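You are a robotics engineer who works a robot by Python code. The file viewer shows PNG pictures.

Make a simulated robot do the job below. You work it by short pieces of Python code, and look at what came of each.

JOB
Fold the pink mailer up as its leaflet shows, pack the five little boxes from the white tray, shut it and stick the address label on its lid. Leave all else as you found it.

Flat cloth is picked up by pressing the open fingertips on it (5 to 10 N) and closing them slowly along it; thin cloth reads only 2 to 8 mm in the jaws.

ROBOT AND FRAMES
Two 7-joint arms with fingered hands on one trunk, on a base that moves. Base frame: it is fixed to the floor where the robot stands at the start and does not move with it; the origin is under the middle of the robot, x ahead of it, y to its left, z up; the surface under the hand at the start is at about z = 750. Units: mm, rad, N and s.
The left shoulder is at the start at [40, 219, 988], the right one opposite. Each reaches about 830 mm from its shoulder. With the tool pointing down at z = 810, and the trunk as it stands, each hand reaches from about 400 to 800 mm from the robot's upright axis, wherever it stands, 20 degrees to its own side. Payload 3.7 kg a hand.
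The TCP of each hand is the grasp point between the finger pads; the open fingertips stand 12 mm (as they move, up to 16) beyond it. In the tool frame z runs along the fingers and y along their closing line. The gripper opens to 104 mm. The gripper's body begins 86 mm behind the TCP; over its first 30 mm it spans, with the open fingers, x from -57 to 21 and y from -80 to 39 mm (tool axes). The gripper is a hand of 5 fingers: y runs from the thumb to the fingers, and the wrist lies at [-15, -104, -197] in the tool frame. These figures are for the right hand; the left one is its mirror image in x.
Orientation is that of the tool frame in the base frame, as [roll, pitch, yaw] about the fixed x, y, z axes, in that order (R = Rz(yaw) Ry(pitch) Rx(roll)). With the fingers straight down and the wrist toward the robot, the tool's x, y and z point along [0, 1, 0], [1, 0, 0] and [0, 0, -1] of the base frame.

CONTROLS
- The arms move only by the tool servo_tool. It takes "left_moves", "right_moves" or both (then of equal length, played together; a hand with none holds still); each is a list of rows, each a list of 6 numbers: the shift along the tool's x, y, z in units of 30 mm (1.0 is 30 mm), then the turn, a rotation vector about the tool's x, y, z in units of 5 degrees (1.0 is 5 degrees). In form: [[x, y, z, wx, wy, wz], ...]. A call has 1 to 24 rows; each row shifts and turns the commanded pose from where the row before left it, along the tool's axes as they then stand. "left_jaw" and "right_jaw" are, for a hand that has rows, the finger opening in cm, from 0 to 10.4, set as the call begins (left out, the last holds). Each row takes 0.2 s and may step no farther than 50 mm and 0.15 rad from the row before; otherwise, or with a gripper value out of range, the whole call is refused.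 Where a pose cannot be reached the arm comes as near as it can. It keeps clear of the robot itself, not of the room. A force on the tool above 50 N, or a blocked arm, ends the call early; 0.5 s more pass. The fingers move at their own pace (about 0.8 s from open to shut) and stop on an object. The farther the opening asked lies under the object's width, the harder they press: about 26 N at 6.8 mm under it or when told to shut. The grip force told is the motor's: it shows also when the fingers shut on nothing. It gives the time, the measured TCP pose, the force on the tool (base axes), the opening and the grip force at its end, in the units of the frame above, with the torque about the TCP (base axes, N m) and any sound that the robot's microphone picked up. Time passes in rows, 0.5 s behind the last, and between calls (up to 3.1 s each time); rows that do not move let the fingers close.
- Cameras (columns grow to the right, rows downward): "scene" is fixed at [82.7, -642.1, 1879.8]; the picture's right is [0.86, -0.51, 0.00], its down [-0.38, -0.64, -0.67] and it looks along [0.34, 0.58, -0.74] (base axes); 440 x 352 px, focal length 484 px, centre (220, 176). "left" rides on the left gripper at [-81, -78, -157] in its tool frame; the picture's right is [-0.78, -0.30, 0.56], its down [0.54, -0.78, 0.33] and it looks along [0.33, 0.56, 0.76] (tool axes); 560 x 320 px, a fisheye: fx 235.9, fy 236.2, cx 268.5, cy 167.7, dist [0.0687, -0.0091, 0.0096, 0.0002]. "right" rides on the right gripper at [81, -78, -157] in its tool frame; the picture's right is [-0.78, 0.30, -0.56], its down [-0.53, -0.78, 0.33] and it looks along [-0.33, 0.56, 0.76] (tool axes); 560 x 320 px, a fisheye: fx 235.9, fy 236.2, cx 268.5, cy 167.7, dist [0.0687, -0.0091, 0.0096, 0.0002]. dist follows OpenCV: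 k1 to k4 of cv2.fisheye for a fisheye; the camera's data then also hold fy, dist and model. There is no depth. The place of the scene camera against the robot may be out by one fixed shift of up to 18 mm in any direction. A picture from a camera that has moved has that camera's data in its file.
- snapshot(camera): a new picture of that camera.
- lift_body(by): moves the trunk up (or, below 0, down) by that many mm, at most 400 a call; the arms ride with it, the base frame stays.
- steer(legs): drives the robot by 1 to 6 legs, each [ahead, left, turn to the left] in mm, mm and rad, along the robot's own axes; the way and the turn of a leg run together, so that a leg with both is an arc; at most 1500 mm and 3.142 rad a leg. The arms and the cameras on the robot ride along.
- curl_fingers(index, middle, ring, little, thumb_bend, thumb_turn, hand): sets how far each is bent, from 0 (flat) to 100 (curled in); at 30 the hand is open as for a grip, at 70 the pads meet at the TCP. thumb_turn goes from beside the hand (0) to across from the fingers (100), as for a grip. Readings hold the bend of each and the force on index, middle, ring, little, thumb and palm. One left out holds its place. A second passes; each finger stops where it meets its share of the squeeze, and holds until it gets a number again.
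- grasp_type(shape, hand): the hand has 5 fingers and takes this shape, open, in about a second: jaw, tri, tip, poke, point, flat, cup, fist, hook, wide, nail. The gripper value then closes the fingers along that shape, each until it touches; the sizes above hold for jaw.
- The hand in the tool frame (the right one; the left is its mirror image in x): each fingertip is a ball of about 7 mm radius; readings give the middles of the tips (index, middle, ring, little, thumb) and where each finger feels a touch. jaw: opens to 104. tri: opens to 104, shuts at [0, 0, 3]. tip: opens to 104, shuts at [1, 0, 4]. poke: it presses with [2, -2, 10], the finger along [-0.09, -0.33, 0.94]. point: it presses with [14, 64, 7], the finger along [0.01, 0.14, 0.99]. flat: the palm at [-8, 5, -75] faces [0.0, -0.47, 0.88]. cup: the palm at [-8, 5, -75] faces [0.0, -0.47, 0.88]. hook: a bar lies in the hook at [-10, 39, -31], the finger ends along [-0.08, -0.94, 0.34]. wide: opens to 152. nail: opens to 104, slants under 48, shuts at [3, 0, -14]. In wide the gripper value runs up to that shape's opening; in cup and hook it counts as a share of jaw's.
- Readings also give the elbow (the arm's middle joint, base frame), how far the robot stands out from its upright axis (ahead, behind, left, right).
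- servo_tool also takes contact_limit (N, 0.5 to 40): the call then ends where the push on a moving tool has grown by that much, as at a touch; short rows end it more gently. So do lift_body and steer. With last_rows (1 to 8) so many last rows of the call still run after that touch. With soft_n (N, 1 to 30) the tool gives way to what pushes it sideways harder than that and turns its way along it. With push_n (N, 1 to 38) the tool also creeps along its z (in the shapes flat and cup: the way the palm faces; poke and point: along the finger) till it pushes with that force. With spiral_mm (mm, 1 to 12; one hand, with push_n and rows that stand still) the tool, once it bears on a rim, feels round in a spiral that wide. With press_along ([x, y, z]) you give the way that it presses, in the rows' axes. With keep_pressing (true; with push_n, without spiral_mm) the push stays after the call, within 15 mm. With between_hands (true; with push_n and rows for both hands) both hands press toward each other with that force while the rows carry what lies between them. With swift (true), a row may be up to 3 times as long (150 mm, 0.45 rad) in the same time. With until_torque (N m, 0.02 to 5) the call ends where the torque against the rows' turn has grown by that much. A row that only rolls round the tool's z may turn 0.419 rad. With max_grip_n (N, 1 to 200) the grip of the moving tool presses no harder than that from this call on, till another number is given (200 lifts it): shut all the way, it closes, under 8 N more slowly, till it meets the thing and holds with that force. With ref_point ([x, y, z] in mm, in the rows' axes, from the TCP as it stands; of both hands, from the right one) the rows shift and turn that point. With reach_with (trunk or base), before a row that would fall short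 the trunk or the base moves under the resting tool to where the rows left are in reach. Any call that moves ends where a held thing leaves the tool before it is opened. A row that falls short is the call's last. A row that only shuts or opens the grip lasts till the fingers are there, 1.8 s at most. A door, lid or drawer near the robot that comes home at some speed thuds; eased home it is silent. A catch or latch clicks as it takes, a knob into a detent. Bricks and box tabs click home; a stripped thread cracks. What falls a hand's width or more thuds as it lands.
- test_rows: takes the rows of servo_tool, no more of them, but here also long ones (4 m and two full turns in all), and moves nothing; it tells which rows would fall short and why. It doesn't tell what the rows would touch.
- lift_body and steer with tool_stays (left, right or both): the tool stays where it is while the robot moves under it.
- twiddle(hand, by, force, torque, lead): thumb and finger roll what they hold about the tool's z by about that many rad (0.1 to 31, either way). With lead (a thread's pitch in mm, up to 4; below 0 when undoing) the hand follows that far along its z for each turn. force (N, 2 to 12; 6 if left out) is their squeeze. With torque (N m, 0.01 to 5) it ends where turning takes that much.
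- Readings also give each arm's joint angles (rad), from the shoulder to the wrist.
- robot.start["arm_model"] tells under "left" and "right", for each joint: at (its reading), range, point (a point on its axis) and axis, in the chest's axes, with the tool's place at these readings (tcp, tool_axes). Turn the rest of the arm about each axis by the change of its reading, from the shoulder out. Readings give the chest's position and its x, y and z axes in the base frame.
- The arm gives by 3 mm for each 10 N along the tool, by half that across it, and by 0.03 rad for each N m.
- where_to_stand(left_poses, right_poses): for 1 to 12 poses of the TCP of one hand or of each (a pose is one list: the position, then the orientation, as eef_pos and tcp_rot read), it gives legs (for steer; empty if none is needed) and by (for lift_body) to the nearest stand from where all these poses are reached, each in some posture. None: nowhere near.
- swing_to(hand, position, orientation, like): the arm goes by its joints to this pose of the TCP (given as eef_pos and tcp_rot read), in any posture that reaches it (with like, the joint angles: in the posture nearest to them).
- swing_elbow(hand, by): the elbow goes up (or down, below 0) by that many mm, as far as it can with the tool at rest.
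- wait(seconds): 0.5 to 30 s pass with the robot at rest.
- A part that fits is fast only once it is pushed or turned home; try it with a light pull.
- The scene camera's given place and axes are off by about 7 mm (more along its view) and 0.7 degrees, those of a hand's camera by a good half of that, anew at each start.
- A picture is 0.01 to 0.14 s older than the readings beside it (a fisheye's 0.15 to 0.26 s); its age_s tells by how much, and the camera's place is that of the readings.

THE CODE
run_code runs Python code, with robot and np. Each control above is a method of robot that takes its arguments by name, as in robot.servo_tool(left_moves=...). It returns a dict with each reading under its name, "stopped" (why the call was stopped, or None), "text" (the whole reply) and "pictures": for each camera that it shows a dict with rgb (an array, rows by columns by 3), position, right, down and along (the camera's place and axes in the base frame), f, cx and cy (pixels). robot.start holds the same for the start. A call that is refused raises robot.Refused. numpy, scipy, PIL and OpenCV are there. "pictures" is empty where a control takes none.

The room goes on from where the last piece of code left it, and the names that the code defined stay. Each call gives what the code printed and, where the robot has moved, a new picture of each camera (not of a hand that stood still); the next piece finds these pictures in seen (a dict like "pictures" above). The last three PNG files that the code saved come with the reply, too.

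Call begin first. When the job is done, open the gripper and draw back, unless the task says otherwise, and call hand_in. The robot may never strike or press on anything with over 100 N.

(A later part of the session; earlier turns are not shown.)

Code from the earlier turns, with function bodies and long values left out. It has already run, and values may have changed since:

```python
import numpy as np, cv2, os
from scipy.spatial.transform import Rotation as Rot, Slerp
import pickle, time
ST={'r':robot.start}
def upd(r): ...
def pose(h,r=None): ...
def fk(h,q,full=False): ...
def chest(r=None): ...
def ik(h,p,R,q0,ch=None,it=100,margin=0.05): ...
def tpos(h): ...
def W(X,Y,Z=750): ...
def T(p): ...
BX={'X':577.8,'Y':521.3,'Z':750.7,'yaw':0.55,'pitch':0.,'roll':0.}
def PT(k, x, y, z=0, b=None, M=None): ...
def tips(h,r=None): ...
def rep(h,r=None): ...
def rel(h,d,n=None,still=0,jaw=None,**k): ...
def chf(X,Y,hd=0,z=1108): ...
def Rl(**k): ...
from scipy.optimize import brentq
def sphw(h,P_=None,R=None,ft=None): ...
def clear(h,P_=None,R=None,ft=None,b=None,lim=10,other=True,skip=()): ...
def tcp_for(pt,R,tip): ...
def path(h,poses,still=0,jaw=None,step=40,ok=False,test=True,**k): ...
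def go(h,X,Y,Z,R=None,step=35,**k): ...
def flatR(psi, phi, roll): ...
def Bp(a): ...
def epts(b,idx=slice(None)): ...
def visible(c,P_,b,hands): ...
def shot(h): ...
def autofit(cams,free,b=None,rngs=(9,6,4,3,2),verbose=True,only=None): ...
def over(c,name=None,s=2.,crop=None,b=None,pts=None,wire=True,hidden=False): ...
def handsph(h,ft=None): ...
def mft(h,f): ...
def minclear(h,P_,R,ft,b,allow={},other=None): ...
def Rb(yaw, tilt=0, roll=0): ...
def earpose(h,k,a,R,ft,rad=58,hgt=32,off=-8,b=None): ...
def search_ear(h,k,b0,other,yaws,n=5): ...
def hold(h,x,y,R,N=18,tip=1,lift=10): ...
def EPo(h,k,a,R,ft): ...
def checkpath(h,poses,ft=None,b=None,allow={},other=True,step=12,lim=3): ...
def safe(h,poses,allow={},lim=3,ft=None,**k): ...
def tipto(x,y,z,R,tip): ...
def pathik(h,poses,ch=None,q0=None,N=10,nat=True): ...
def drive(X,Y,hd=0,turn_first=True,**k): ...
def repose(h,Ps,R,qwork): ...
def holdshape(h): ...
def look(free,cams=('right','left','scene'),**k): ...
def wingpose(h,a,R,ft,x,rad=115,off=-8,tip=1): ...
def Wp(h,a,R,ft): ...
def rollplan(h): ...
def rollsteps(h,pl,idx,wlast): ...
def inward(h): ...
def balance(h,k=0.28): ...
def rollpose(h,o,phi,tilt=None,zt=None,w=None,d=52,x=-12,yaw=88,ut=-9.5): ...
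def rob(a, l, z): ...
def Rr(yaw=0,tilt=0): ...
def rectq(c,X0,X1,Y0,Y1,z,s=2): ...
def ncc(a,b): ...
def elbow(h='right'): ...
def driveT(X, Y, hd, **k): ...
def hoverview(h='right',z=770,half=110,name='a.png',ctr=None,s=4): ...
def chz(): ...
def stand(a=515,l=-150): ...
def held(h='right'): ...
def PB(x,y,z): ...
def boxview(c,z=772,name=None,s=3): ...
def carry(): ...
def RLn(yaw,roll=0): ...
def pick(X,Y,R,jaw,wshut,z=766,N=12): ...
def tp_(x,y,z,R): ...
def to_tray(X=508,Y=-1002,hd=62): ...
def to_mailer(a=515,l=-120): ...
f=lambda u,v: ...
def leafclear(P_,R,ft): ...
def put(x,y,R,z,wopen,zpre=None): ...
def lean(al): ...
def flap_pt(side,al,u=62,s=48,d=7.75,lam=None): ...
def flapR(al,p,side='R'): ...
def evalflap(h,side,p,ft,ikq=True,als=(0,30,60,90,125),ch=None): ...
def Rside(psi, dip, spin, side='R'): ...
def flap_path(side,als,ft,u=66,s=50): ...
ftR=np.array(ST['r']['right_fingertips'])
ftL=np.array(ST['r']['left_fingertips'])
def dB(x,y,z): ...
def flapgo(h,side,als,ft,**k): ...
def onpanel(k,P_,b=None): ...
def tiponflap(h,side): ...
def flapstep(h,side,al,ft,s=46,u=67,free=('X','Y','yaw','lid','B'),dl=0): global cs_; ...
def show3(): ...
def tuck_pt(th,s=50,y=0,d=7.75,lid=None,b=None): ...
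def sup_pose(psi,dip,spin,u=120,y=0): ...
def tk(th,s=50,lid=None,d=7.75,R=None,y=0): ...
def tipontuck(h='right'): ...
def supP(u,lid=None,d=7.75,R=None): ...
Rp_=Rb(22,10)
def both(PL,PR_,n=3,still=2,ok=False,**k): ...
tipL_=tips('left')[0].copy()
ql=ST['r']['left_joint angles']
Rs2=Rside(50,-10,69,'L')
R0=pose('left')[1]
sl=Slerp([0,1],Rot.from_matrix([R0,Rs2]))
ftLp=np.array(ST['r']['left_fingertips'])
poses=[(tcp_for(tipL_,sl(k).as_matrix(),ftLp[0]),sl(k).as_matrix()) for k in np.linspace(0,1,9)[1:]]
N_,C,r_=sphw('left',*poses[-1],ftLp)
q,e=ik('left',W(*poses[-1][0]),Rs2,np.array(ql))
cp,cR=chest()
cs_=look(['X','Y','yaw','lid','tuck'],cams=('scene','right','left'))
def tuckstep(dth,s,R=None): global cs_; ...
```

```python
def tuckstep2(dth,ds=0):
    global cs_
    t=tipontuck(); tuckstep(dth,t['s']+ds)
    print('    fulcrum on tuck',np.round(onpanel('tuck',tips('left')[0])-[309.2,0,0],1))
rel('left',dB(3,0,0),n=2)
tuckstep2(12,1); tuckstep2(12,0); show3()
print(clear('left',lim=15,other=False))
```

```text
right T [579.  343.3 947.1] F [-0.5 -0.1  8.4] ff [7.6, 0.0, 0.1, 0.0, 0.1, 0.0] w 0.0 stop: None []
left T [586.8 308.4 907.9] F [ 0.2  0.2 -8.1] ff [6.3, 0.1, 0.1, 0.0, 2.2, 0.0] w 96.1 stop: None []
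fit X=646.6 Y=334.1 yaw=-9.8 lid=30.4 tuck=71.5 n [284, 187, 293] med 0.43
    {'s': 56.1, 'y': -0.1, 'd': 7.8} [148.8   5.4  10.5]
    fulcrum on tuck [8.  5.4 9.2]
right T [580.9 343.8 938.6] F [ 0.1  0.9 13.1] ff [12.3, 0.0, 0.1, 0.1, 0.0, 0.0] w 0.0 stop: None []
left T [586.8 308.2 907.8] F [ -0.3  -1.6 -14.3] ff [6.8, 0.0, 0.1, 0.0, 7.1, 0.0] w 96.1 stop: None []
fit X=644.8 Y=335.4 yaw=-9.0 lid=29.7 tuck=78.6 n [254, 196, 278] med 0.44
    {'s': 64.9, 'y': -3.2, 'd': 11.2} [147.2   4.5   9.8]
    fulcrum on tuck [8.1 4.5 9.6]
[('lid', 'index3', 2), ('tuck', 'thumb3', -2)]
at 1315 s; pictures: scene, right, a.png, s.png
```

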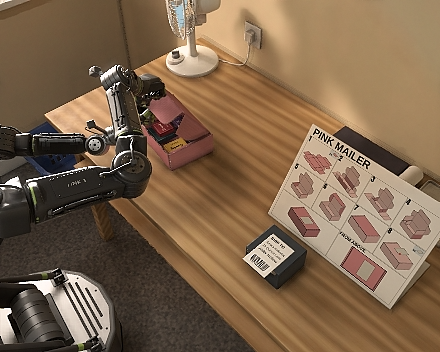

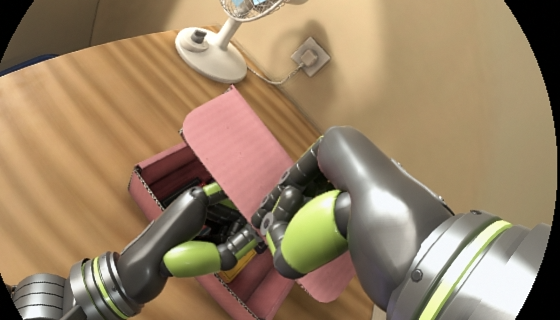

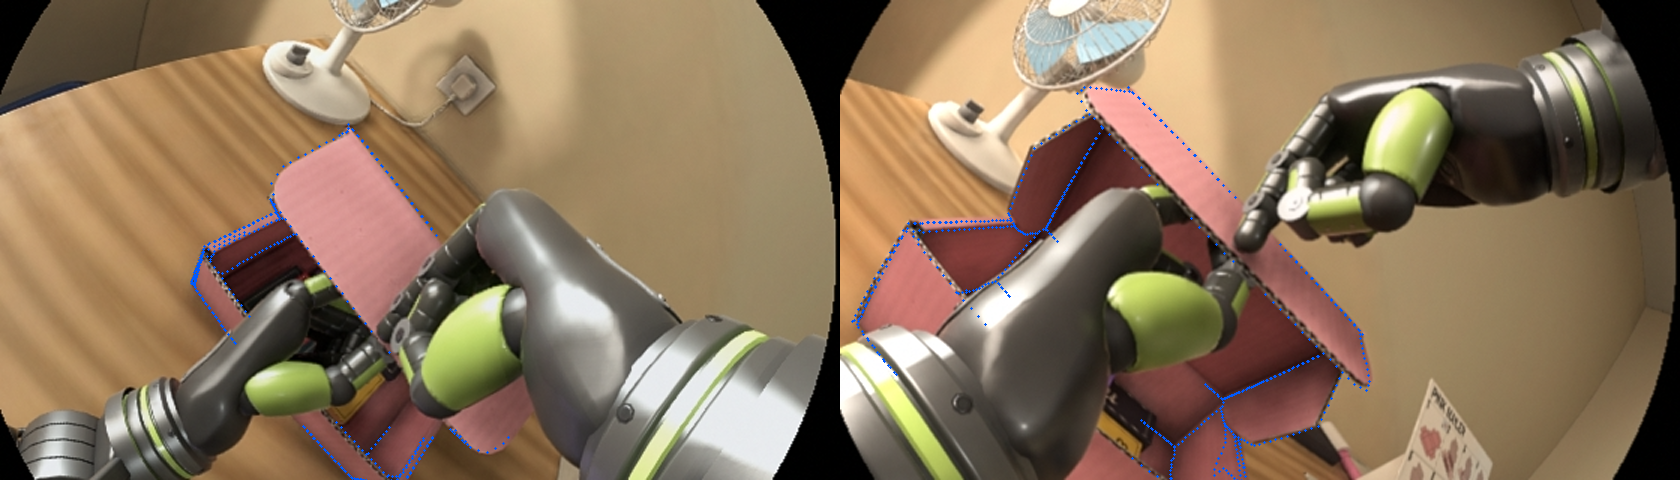

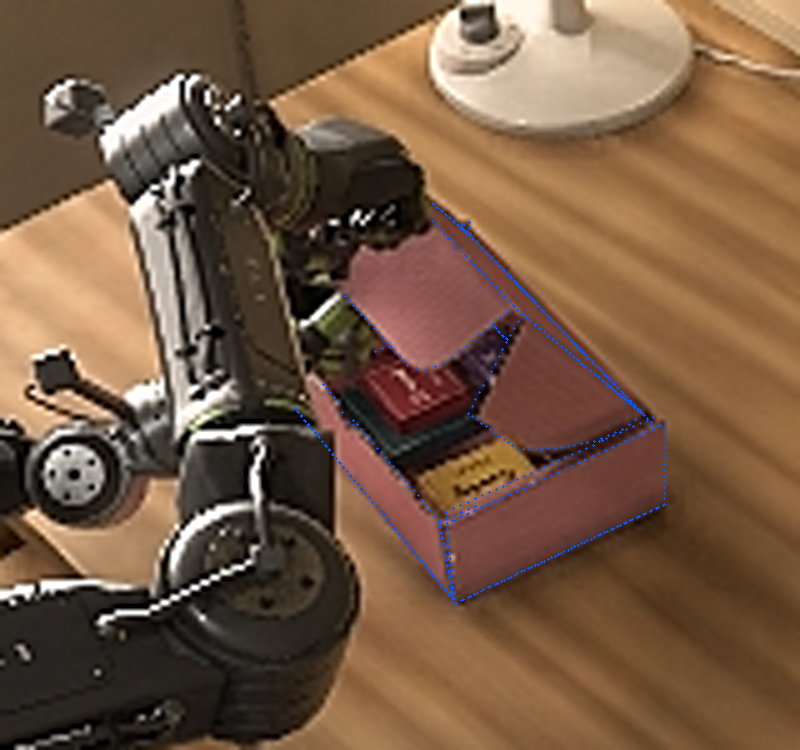

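```python
p0=tpos('right')
path('right',[(p0+dB(0,0,15),Rp_),(p0+dB(12,0,45),Rp_),(p0+dB(35,0,80),Rp_),(p0+dB(30,-10,125),Rp_)],step=6,still=2); rep('right'); rep('left')
p0=tpos('left'); R0=pose('left')[1]
path('left',[(p0+dB(-40,0,5),R0),(p0+dB(-85,10,25),R0)],step=12,still=2); rep('left')
BX.update(lid=14,tuck=42,B=92)
cs_=look(['X','Y','yaw','lid','tuck'],cams=('scene','right','left'),rngs=(14,9,6,4,3,2)); autofit(cs_,['X','Y','yaw','lid','tuck','B','fL','fR']); show3()
```

```text
right T [ 610.8  328.7 1054.8] F [ 0.1 -0.1  0. ] ff [0.1, 0.1, 0.1, 0.0, 0.0, 0.0] w 0.0 stop: None []
left T [586.4 307.8 909.6] F [-0.  -0.2  0. ] ff [0.0, 0.1, 0.1, 0.0, 0.1, 0.0] w 96.1 stop: None []
left T [505.7 330.9 934.2] F [0.3 0.2 0. ] ff [0.1, 0.1, 0.0, 0.0, 0.1, 0.0] w 96.1 stop: None []
fit X=644.4 Y=335.6 yaw=-8.3 lid=21.1 tuck=14.7 n [395, 300, 266] med 0.42
fit X=644.1 Y=335.7 yaw=-8.5 lid=25.1 tuck=12.8 B=89.3 fL=93.3 fR=88.2 n [401, 302, 257] med 0.41
at 1324 s; pictures: scene, right, left, a.png, s.png
```

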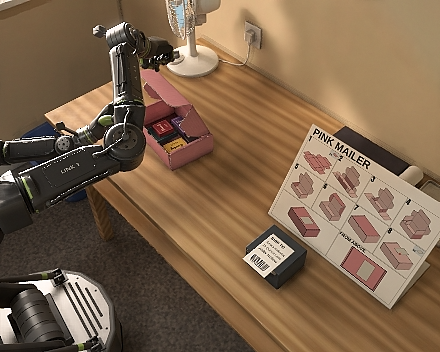

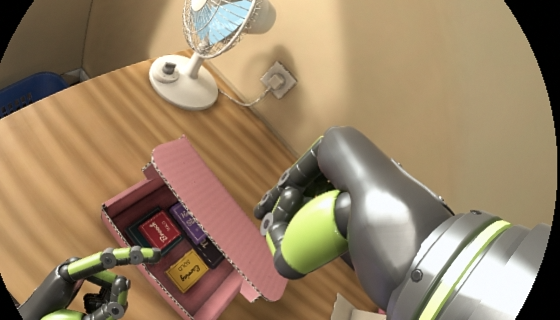

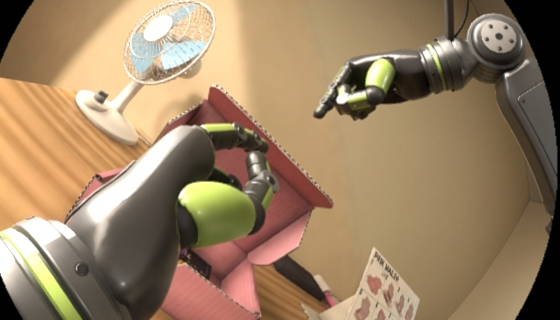

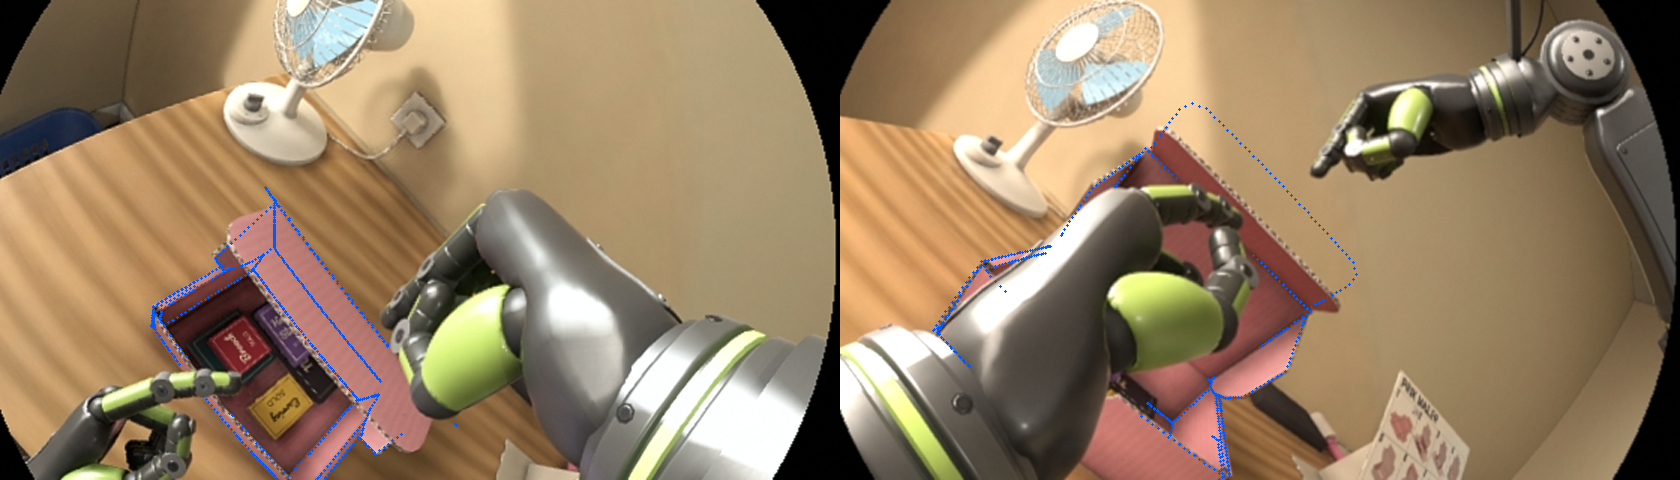

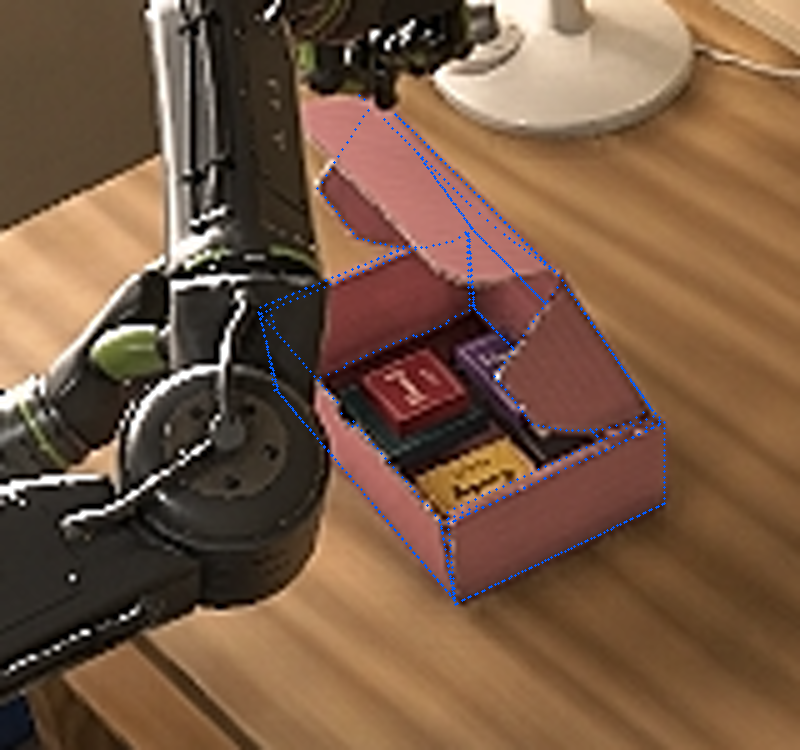

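```python
BX.update(lid=23,tuck=52,B=90)
autofit(cs_,['X','Y','yaw','lid','tuck'],rngs=(6,4,3,2)); autofit(cs_,['X','Y','yaw','lid','tuck','B','F'],rngs=(4,3,2)); show3()
```

```text
fit X=644.4 Y=335.6 yaw=-8.4 lid=24.0 tuck=51.8 n [391, 271, 287] med 0.41
fit X=643.7 Y=335.7 yaw=-8.4 lid=24.8 tuck=51.7 B=89.3 F=88.0 n [393, 273, 290] med 0.39
at 1324 s; pictures: a.png, s.png
```

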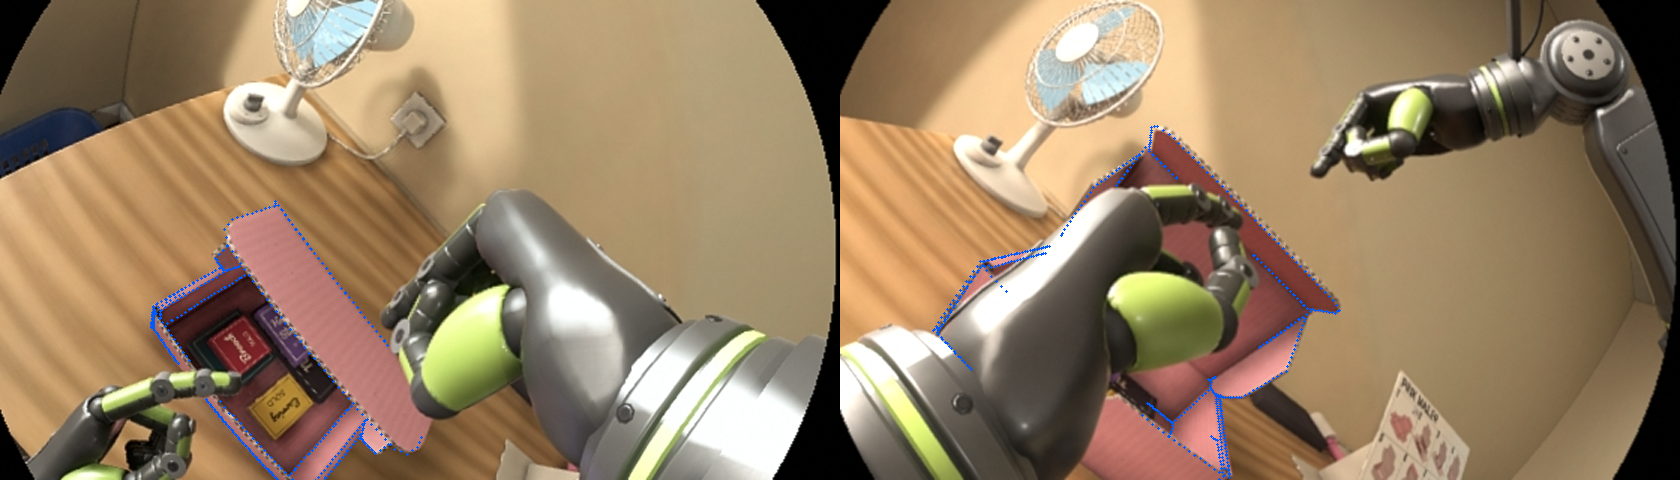

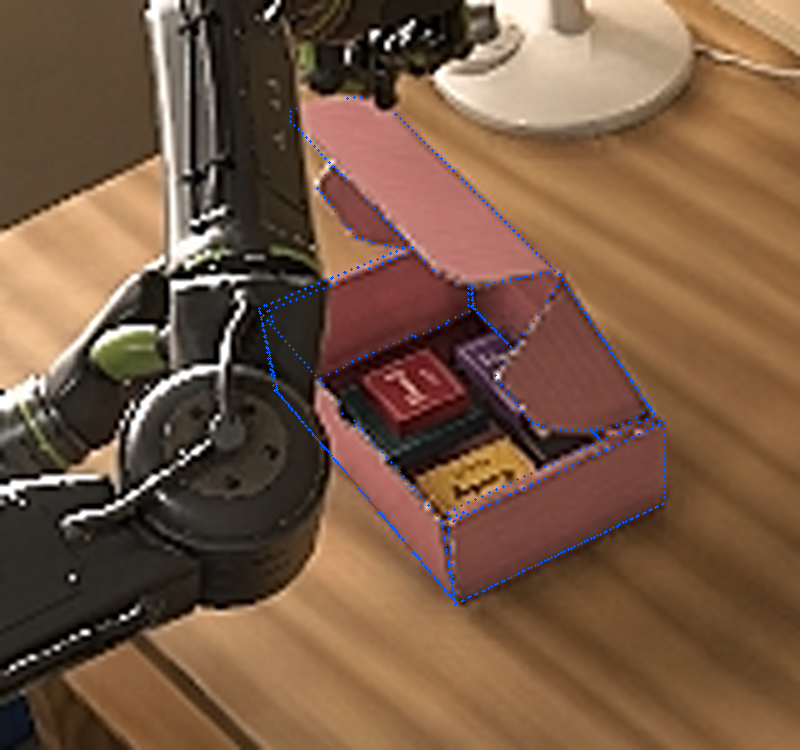

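```python
BX.update(fL=91,B=89.5,lid=24.6)
X,Y,hd=stand(545,20); print(X,Y,hd); ch_=chf(X,Y,hd,chz())
CP=[(25,52),(33,58),(42,68),(48,85),(53,103),(62,103),(68,102)]
def tilt_for(lam,th): return float(np.interp(lam+th,[77,110,170],[12,25,55]))
def cpose(lam,th,s=46,yaw=15,y=0,d=7.75):
    pt,b=tuck_pt(th,s=s,lid=lam,y=y,d=d); R=Rb(yaw,tilt_for(lam,th)); return tcp_for(pt,R,ftR[0]),R,b
for yaw in (0,15,30):
    ps=[cpose(l,t,yaw=yaw) for l,t in CP]
    print(yaw,min(minclear('right',P_,R,ftR,b,{'tuck':['index3']}) for P_,R,b in ps),pathik('right',[p[:2] for p in ps],ch=ch_,q0=ST['r']['right_joint angles']))
ps=[cpose(l,t) for l,t in CP]; oths=[sphw('right',P_,R,ftR) for P_,R,b in ps]
rs=np.random.RandomState(4); out=[]; t0=time.time()
for it in range(400):
    psi,dip,spin=rs.uniform(50,100),rs.uniform(20,90),rs.uniform(-20,90)
    R=Rside(psi,dip,spin,'L'); P_=tcp_for(PT('B',79.2+60,0,-7.75),R,ftL[0])
    m=min(minclear('left',P_,R,ftL,ps[i][2],{'B':['index3'],'lid':['index3']},oths[i]) for i in (0,4))
    if m[0]>4:
        mm=pathik('left',[(P_,R)],ch=ch_,q0=[1.1,0.7,-1.1,1.4,1.4,-1.0,-0.4]); out.append((mm[0],round(m[0]),m[1:],np.round([psi,dip,spin]).tolist(),mm[1]))
    if time.time()-t0>45: break
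out.sort(key=lambda a:-a[0]); print(it,len(out))
for o in out[:15]: print(o)
```

```text
101.68658827774895 396.0144150692044 -8.446750762811506
0 (6.00588498269815, 'tuck', 'index2') (0.11, [1.41, 0.24, -1.29, 1.83, 0.61, -1.74, 1.35], [1.1, 0.18, -2.04, 1.87, -0.56, -1.9, 1.9])
15 (6.187397759031301, 'tuck', 'index2') (0.34, [1.37, 0.35, -1.24, 1.88, 0.68, -1.53, 1.12], [0.88, 0.45, -1.78, 1.96, -0.85, -1.4, 1.75])
30 (6.096872693923602, 'tuck', 'index2') (0.33, [1.33, 0.42, -1.18, 1.87, 0.81, -1.32, 0.83], [0.48, 0.58, -1.25, 1.98, -0.98, -0.71, 1.6])
399 0
at 1324 s; pictures: none, as the robot has not moved
```

```python
rs=np.random.RandomState(5); out=[]; t0=time.time()
for it in range(500):
    shp=rs.choice(['poke','point']); ft=ftL if shp=='poke' else ftLp
    psi,dip,spin=rs.uniform(40,115),rs.uniform(20,90),rs.uniform(-50,70)
    R=Rside(psi,dip,spin,'L'); P_=tcp_for(PT('B',79.2+60,0,-7.75),R,ft[0])
    m=min(minclear('left',P_,R,ft,ps[i][2],{'B':['index3','index2'],'lid':['index3','index2']},oths[i]) for i in (0,4))
    m2=minclear('left',P_,R,ft,ps[0][2],{'B':['index3'],'lid':['index3']})
    out.append([round(m[0]),m[1:],round(m2[0]),str(shp),np.round([psi,dip,spin]).tolist(),P_,R])
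    if time.time()-t0>40: break
out.sort(key=lambda a:-a[0]); print(it)
o2=[]
for o in [o for o in out if o[0]>=4][:70]:
    mm=pathik('left',[(o[5],o[6])],ch=ch_,q0=[1.1,0.7,-1.1,1.4,1.4,-1.0,-0.4]); o2.append((mm[0],)+tuple(o[:5])+(mm[1],))
o2.sort(key=lambda a:-a[0])
for o in out[:5]: print(o[:5])
for o in o2[:20]: print(o)
```

```text
499
[17, ('lid', 'index1'), 1, 'point', [113.0, 76.0, -42.0]]
[16, ('lid', 'index1'), 0, 'point', [109.0, 81.0, -40.0]]
[15, ('lid', 'index1'), 0, 'point', [114.0, 83.0, -19.0]]
[14, ('lid', 'index1'), -1, 'point', [101.0, 88.0, -45.0]]
[13, ('lid', 'index1'), 0, 'point', [90.0, 82.0, -43.0]]
(-0.19, 5, ('lid', 'thumb3'), 0, 'point', [102.0, 88.0, -0.0], [1.37, -0.04, -1.13, 0.03, 1.8, -1.48, -1.8])
(-0.32, 13, ('lid', 'index1'), 0, 'point', [76.0, 88.0, -47.0], [1.38, -0.06, -1.18, 0.07, 1.78, -1.6, -2.05])
(-0.32, 12, ('lid', 'index1'), -1, 'point', [78.0, 85.0, -46.0], [1.37, -0.04, -1.18, 0.1, 1.82, -1.59, -2.09])
(-0.39, 13, ('lid', 'index1'), 0, 'point', [90.0, 82.0, -43.0], [1.38, -0.06, -1.17, 0.06, 1.79, -1.68, -2.23])
(-0.41, 15, ('lid', 'index1'), 0, 'point', [114.0, 83.0, -19.0], [1.38, -0.05, -1.19, 0.1, 1.81, -1.67, -2.17])
(-0.43, 11, ('fan', 'wrist'), 0, 'point', [101.0, 72.0, -34.0], [1.26, 0.13, -1.06, 0.43, 1.86, -1.69, -2.12])
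(-0.45, 14, ('lid', 'index1'), -1, 'point', [101.0, 88.0, -45.0], [1.41, -0.11, -1.27, 0.1, 1.73, -1.71, -2.33])
(-0.46, 10, ('fan', 'cam'), 1, 'point', [110.0, 69.0, -24.0], [1.25, 0.14, -1.04, 0.43, 1.88, -1.72, -2.09])
(-0.48, 16, ('lid', 'index1'), 0, 'point', [109.0, 81.0, -40.0], [1.34, 0.06, -1.17, 0.43, 1.74, -1.77, -2.23])
(-0.5, 4, ('fan', 'cam'), 1, 'point', [109.0, 69.0, -34.0], [1.27, 0.12, -1.06, 0.43, 1.85, -1.77, -2.21])
(-0.52, 17, ('lid', 'index1'), 1, 'point', [113.0, 76.0, -42.0], [1.33, 0.07, -1.15, 0.43, 1.76, -1.82, -2.32])
at 1324 s; pictures: none, as the robot has not moved
```

```python
rs=np.random.RandomState(6); t0=time.time()
for name,yb,yp,i0 in (('mid',10,0,3),('corner',103,80,0)):
    ps=[cpose(l,t,y=yp,yaw=20) for l,t in CP]; oths=[sphw('right',P_,R,ftR) for P_,R,b in ps]
    for l in (20,-50):
        X,Y,hd=stand(545,l); print(name,l,'pusher',pathik('right',[p[:2] for p in ps],ch=chf(X,Y,hd,chz()),q0=ST['r']['right_joint angles'])[0])
    X,Y,hd=stand(545,20); ch_=chf(X,Y,hd,chz()); out=[]
    for it in range(260):
        psi,dip,spin=(rs.uniform(40,100),rs.uniform(45,90),rs.uniform(-30,70)) if name=='mid' else (rs.uniform(55,100),rs.uniform(20,70),rs.uniform(20,100))
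        R=Rside(psi,dip,spin,'L'); P_=tcp_for(PT('B',79.2+62,yb,-7.75),R,ftL[0])
        m=min(minclear('left',P_,R,ftL,ps[i][2],{'B':['index3','index2'],'lid':['index3','index2']},oths[i]) for i in (i0,5))
        out.append([round(m[0]),m[1:],np.round([psi,dip,spin]).tolist(),P_,R])
    out.sort(key=lambda a:-a[0]); o2=[]
    for o in [o for o in out if o[0]>=3][:40]:
        mm=pathik('left',[(o[3],o[4])],ch=ch_,q0=[0.9,0.7,-0.8,1.3,1.7,-1.0,-0.2]); o2.append((mm[0],)+tuple(o[:3])+(mm[1],))
    o2.sort(key=lambda a:-a[0]); print(name,time.time()-t0,out[0][:3])
    for o in o2[:8]: print('  ',o)
```

```text
mid 20 pusher 0.33
mid -50 pusher 0.22
mid 4.775498151779175 [9, ('lid', 'thumb2'), [83.0, 90.0, -4.0]]
   (0.59, 3, ('lid', 'thumb1'), [42.0, 88.0, -23.0], [1.18, 0.19, -1.04, 0.79, 1.43, -1.07, -0.78])
   (0.58, 3, ('lid', 'thumb1'), [49.0, 86.0, -22.0], [1.17, 0.18, -1.01, 0.75, 1.49, -1.08, -0.93])
   (0.54, 4, ('lid', 'thumb2'), [67.0, 87.0, -7.0], [1.2, 0.14, -1.0, 0.63, 1.53, -1.13, -1.03])
   (0.53, 5, ('lid', 'thumb2'), [77.0, 89.0, 5.0], [1.21, 0.13, -1.02, 0.63, 1.51, -1.14, -0.97])
   (0.52, 3, ('lid', 'thumb2'), [68.0, 79.0, -14.0], [1.18, 0.13, -0.92, 0.55, 1.65, -1.17, -1.31])
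   (0.49, 6, ('lid', 'thumb2'), [66.0, 88.0, -10.0], [1.23, 0.09, -1.01, 0.53, 1.54, -1.17, -1.11])
   (0.46, 6, ('lid', 'thumb2'), [72.0, 86.0, -7.0], [1.24, 0.08, -0.98, 0.49, 1.58, -1.19, -1.19])
   (0.35, 6, ('lid', 'thumb2'), [98.0, 86.0, 20.0], [1.26, 0.04, -0.98, 0.39, 1.6, -1.21, -1.23])
corner 20 pusher 0.51
corner -50 pusher 0.34
corner 9.119377613067627 [8, ('fL', 'index3'), [99.0, 35.0, 38.0]]
   (0.96, 5, ('fL', 'thumb2'), [95.0, 51.0, 85.0], [0.9, 0.56, -0.89, 1.13, 1.49, -0.75, 0.2])
   (0.96, 5, ('fL', 'thumb2'), [97.0, 46.0, 94.0], [0.9, 0.56, -0.89, 1.12, 1.5, -0.76, 0.35])
   (0.93, 5, ('oL', 'thumb2'), [97.0, 42.0, 90.0], [0.87, 0.53, -0.82, 1.05, 1.64, -0.78, 0.14])
   (0.88, 6, ('oL', 'thumb2'), [98.0, 61.0, 64.0], [0.95, 0.48, -0.82, 0.97, 1.64, -0.9, -0.42])
   (0.85, 5, ('oL', 'thumb2'), [94.0, 64.0, 50.0], [0.96, 0.45, -0.79, 0.91, 1.71, -0.96, -0.69])
   (0.77, 7, ('fL', 'thumb3'), [94.0, 69.0, 40.0], [1.03, 0.4, -0.81, 0.8, 1.71, -1.06, -0.9])
   (0.7, 5, ('oL', 'thumb2'), [95.0, 55.0, 49.0], [0.95, 0.4, -0.7, 0.73, 1.87, -1.05, -0.89])
   (0.7, 5, ('oL', 'thumb2'), [93.0, 62.0, 40.0], [0.99, 0.39, -0.74, 0.74, 1.82, -1.08, -0.99])
at 1324 s; pictures: none, as the robot has not moved
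```

```python
p0=tpos('left'); R0=pose('left')[1]
safe('left',[(p0+dB(-30,60,40),R0),(PB(-150,230,990),Rside(60,20,60,'L'))],step=25,lim=5)
upd(robot.grasp_type(shape='poke',hand='left')); upd(robot.wait(seconds=0.5)); ftL=np.array(ST['r']['left_fingertips'])
safe('right',[(PB(-160,-20,1060),Rb(20,12))],step=30)
X,Y,hd=stand(545,20); drive(X,Y,hd); print(ST['r']['stands out'])
RB_=Rside(99,52,72,'L'); PB_=tcp_for(PT('B',79.2+62,102,-7.75),RB_,ftL[0])
print(clear('left',PB_,RB_,ftL,lim=12,other=False))
pre=[(PB(0,260,960),Rside(80,40,70,'L')),(PB_+dB(25,70,60),RB_),(PB_+dB(22,5,5),RB_)]
print(pathik('left',pre+[(PB_,RB_)],q0=ST['r']['left_joint angles']))
safe('left',pre,step=25,lim=4,still=2); rep('left'); print(elbow('left'))
cs_=look(['X','Y','yaw','lid','tuck'],cams=('scene','right','left'),rngs=(6,4,3,2)); show3()
```

```text
base [102.2 396.9  -8. ] None
[527.0, 366.0, 598.0, 315.0]
[('B', 'index3', 0), ('lid', 'index3', 7), ('eBL', 'thumb2', 9), ('oL', 'thumb2', 5), ('sL', 'thumb2', 5), ('iL', 'thumb2', 8), ('fL', 'thumb2', 6)]
(0.1, [1.16, 1.28, -1.3, 1.61, -0.69, 0.48, 2.91], [1.14, 0.58, -1.36, 0.94, -0.86, 0.67, 2.65])
left T [768.2 429.1 818.5] F [-0.1 -0.2 -0.1] ff [0.0, 0.0, 0.1, 0.0, 0.0, 0.0] w 0.0 stop: None []
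[ 456.  701. 1016.]
fit X=642.2 Y=334.9 yaw=-8.0 lid=24.0 tuck=50.6 n [394, 327, 166] med 0.43
at 1337 s; pictures: scene, right, left, a.png, s.png
```

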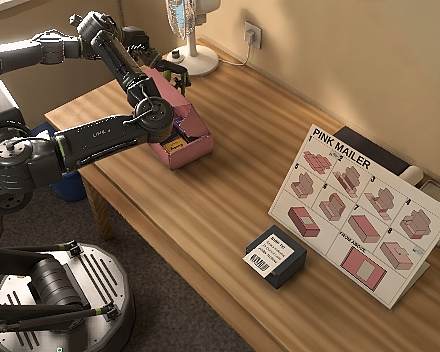

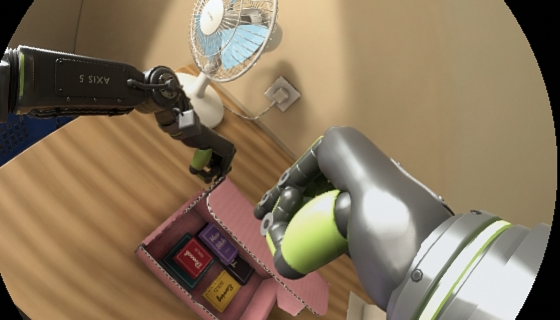

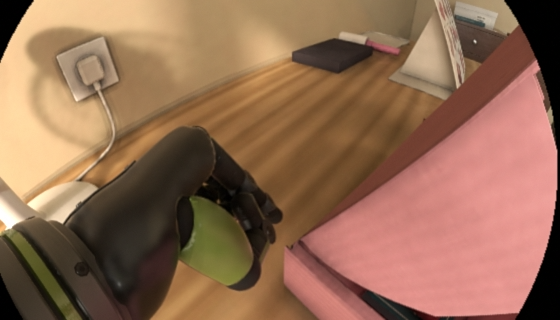

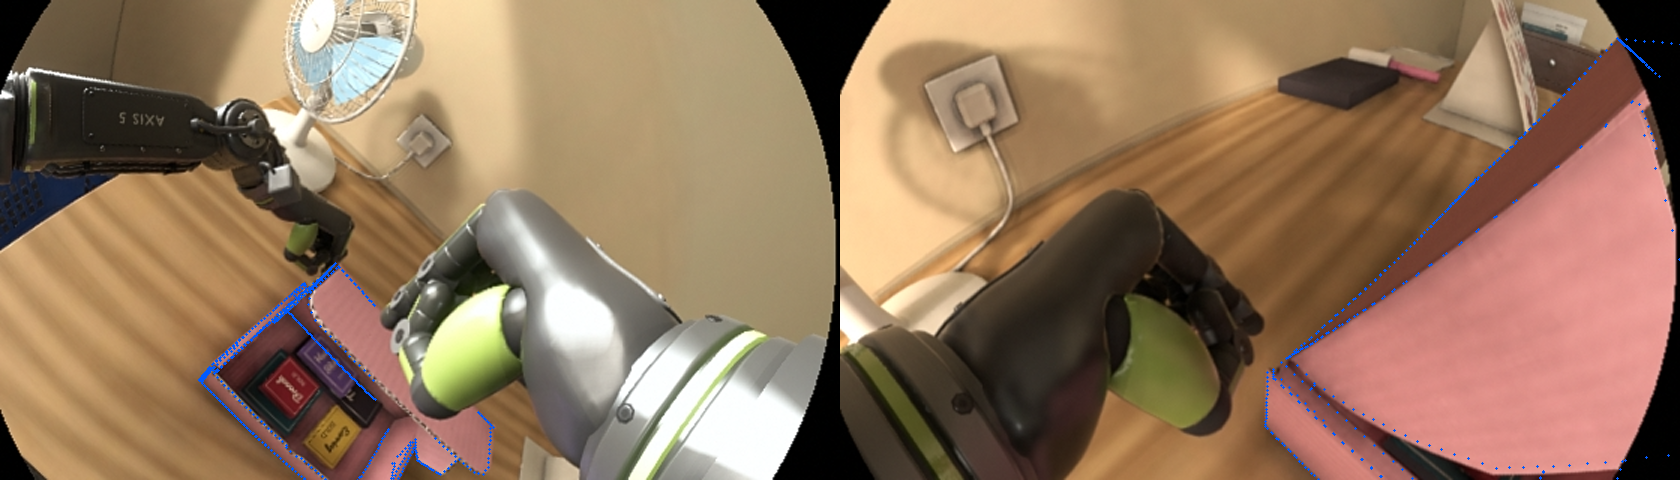

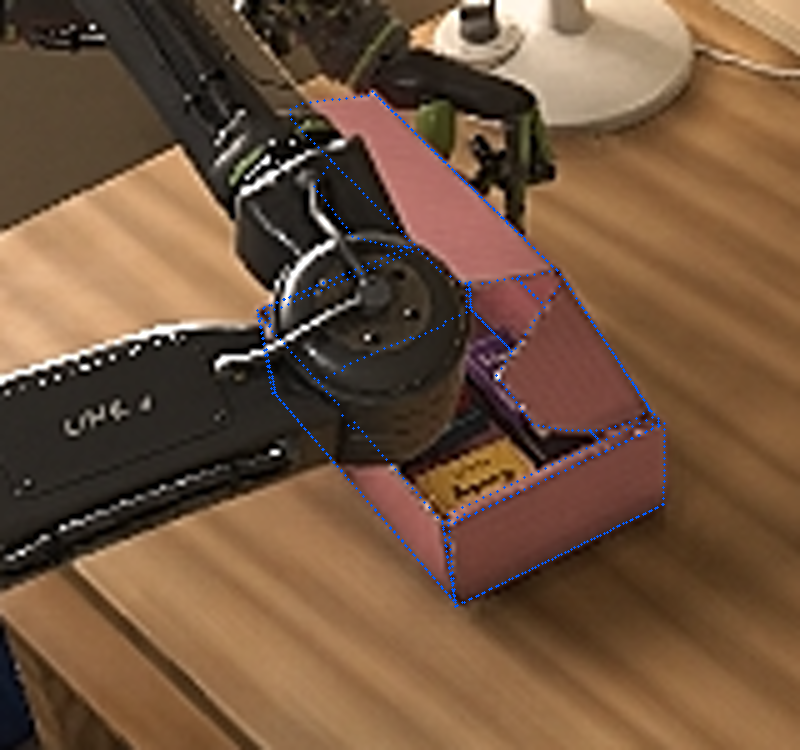

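```python
PB_=tcp_for(PT('B',79.2+62,102,-9.5),RB_,ftL[0])
go('left',*PB_,RB_,step=6,still=1); rep('left')
YP=80
def cp_(lam,th,s=46,d=7.75): return cpose(lam,th,s=s,yaw=20,y=YP,d=d)[:2]
def tilt_for(lam,th): return float(np.interp(lam+th,[75,110,170],[12,22,55]))
P0_,R0_=cp_(BX['lid'],BX['tuck'],d=18)
safe('right',[(P0_+dB(-40,-20,55),R0_),(P0_+dB(0,0,25),R0_),(P0_,R0_)],step=25,lim=3,still=1); print(tipontuck())
def cstep(lam,th,s=46,n=3,rel_=True,fit=('X','Y','yaw','lid','tuck')):
    global cs_
    l0,t0_=BX['lid'],BX['tuck']; t=tipontuck(); PRs=[]
    for i in range(1,n+1):
        k=i/n; PRs.append(cp_(l0+(lam-l0)*k,t0_+(th-t0_)*k,s=t['s']+(s-t['s'])*k))
    path('right',PRs,step=4,still=2); rep('right'); rep('left')
    BX['lid']=lam; BX['tuck']=th
    cs_=look(list(fit),cams=('scene','right','left'),rngs=(7,5,3,2)); print('   ',tipontuck(),'backstop',np.round(onpanel('B',tips('left')[0])-[79.2,0,0],1))
cstep(29,62); cstep(32,76); show3()
```

```text
left T [746.6 427.5 815.8] F [0.9 1.6 2.2] ff [0.0, 0.1, 0.1, 0.1, 1.6, 0.0] w 0.0 stop: None []
{'s': 47.5, 'y': 79.6, 'd': 17.3}
right T [612.  419.4 972. ] F [-0.6  0.2  1.7] ff [1.9, 0.0, 0.1, 0.1, 0.1, 0.0] w 0.0 stop: None []
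left T [746.3 427.3 815.9] F [0.  1.1 1.1] ff [0.1, 0.0, 0.0, 0.0, 1.4, 0.0] w 0.0 stop: None []
fit X=643.6 Y=336.2 yaw=-8.0 lid=30.9 tuck=58.3 n [336, 266, 204] med 0.42
    {'s': 40.0, 'y': 81.7, 'd': 8.8} backstop [ 63.9 100.7  -8.2]
right T [605.  420.8 955.1] F [-1.9  0.1  3.4] ff [3.7, 0.1, 0.1, 0.0, 0.0, 0.0] w 0.0 stop: None []
left T [746.4 427.3 816.1] F [0.5 0.6 0.4] ff [0.1, 0.1, 0.0, 0.1, 0.9, 0.1] w 0.0 stop: None []
fit X=643.4 Y=336.1 yaw=-8.6 lid=32.1 tuck=82.4? n [355, 246, 120] med 0.43
    {'s': 47.7, 'y': 79.4, 'd': 15.5} backstop [ 64.1 101.8  -7.4]
at 1344 s; pictures: scene, right, left, a.png, s.png
```

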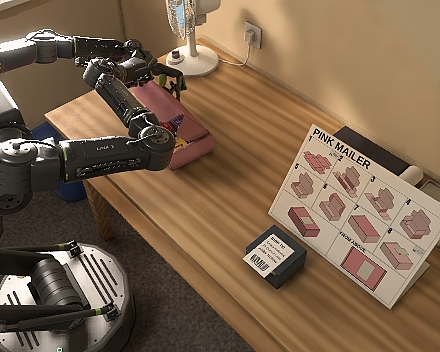

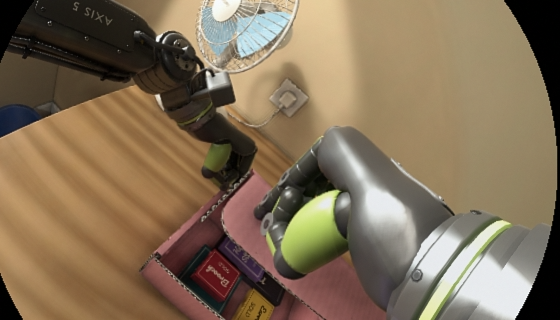

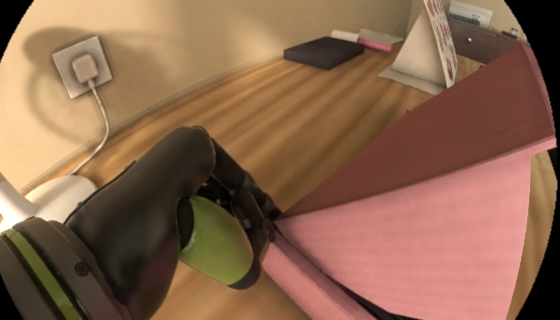

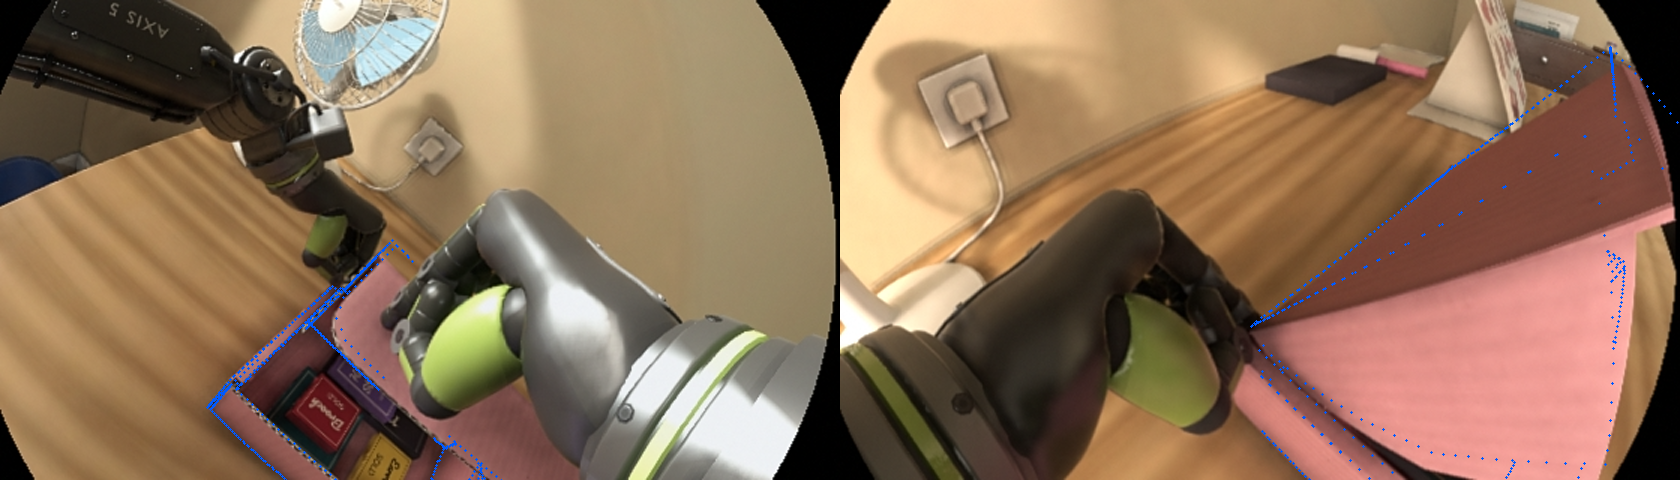

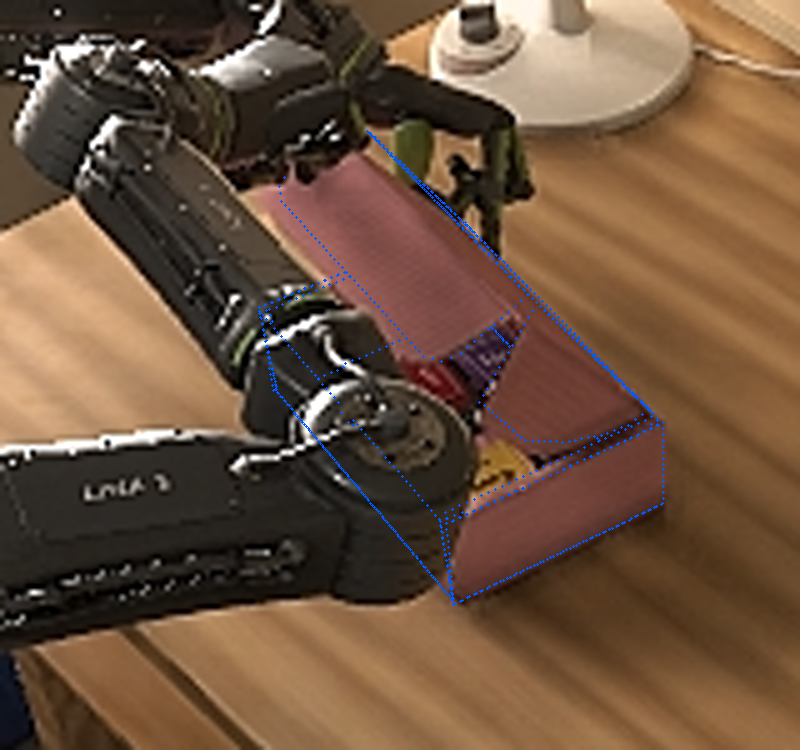

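```python
def tuck_from_tip(lid,h='right'):
    f=lambda th:-onpanel('tuck',tips(h)[0],dict(BX,lid=lid,tuck=th))[2]-7.75
    return brentq(f,20,135)
for l0 in (35,38,41):
    BX.update(lid=l0); BX['tuck']=tuck_from_tip(l0)
    autofit(cs_,['X','Y','yaw','lid','tuck'],rngs=(5,4,3,2)); print(tipontuck())
show3()
```

```text
fit X=643.0 Y=336.4 yaw=-8.1 lid=36.9 tuck=62.8 n [376, 262, 162] med 0.40
{'s': 37.4, 'y': 79.7, 'd': 7.9}
fit X=643.1 Y=336.4 yaw=-8.1 lid=37.1 tuck=61.7 n [378, 262, 163] med 0.43
{'s': 37.2, 'y': 79.7, 'd': 7.5}
fit X=643.2 Y=336.4 yaw=-8.1 lid=37.2 tuck=62.4 n [370, 260, 161] med 0.41
{'s': 36.8, 'y': 79.7, 'd': 8.3}
at 1344 s; pictures: a.png, s.png
```

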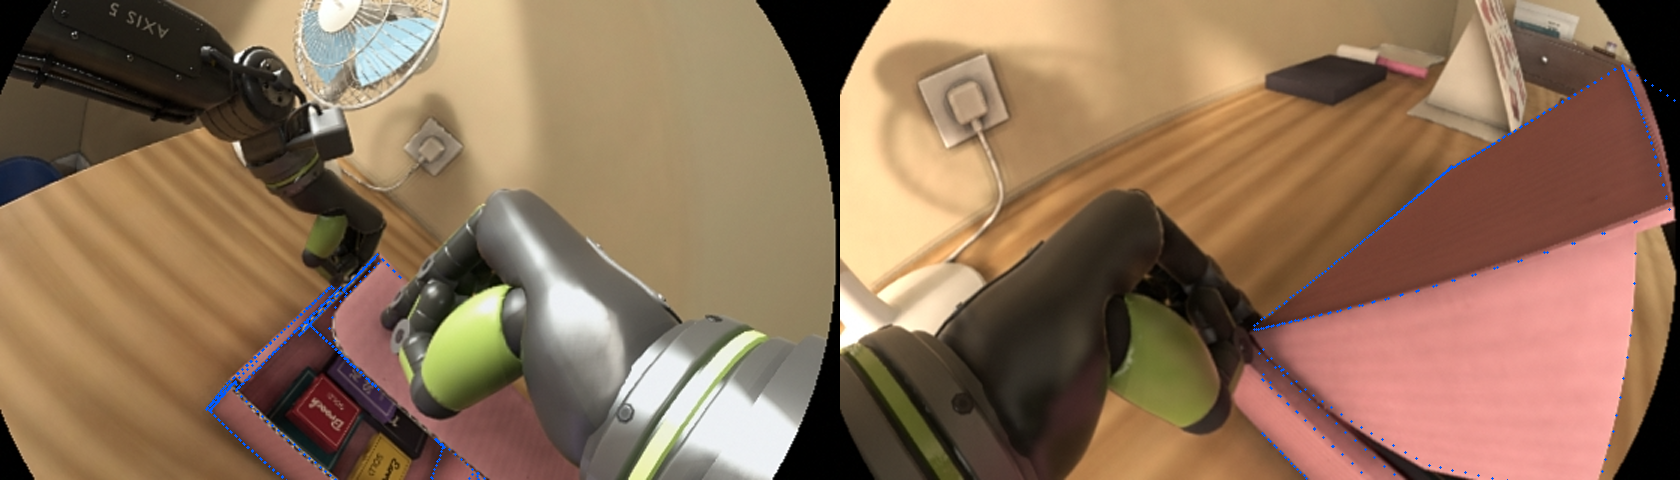

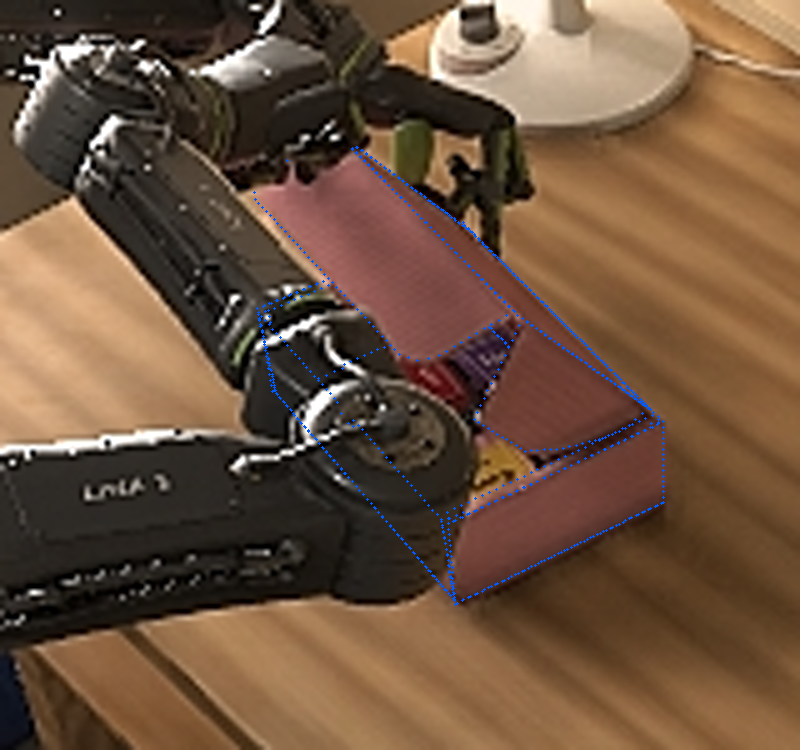

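```python
def refit(l0s,free=('X','Y','yaw','lid','tuck')):
    res=[]; b0=dict(BX)
    for l0 in l0s:
        b=dict(b0,lid=l0)
        try: b['tuck']=tuck_from_tip(l0)
        except Exception: continue
        autofit(cs_,list(free),b=b,rngs=(5,4,3,2),verbose=False)
        d=-onpanel('tuck',tips('right')[0],b)[2]; res.append((abs(d-7.75),b))
    print('   cands',[(round(b['lid'],1),round(b['tuck'],1),round(e,1)) for e,b in res])
    ls=np.array([b['lid'] for e,b in res]); sc=[e+0.3*np.abs(ls-b['lid']).mean() for e,b in res]
    BX.update(res[int(np.argmin(sc))][1])
def cstep(lam,th,ds=0,n=3):
    global cs_
    l0,t0_=BX['lid'],BX['tuck']; t=tipontuck(); PRs=[]
    for i in range(1,n+1):
        k=i/n; PRs.append(cp_(l0+(lam-l0)*k,t0_+(th-t0_)*k,s=t['s']+ds*k,d=min(t['d'],7.75)-0.5*k))
    path('right',PRs,step=3,still=2); rep('right'); rep('left')
    cs_=[shot(c) for c in ('scene','right','left')]; refit([lam-2,lam+1,lam+4,lam+7])
    print('   ',{k:round(BX[k],1) for k in('X','Y','yaw','lid','tuck')},tipontuck(),'backstop',np.round(onpanel('B',tips('left')[0])-[79.2,0,0],1))
cstep(38,76); show3()
```

```text
right T [602.  419.8 945.1] F [-3.1 -0.   4. ] ff [5.0, 0.0, 0.0, 0.1, 0.1, 0.0] w 0.0 stop: None []
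left T [746.6 426.3 816. ] F [ 0.5 -0.1  0.5] ff [0.4, 0.0, 0.0, 0.0, 0.3, 0.1] w 0.0 stop: None []
   cands [(37.2, 84.8, np.float64(7.2)), (41.3, 68.9, np.float64(3.0)), (41.3, 68.2, np.float64(2.7)), (41.4, 67.8, np.float64(2.7))]
    {'X': 644.6, 'Y': 335.6, 'yaw': -8.3, 'lid': 41.4, 'tuck': 67.8} {'s': 29.5, 'y': 79.9, 'd': 10.5} backstop [ 64.  100.8  -6.9]
at 1346 s; pictures: scene, right, a.png, s.png
```

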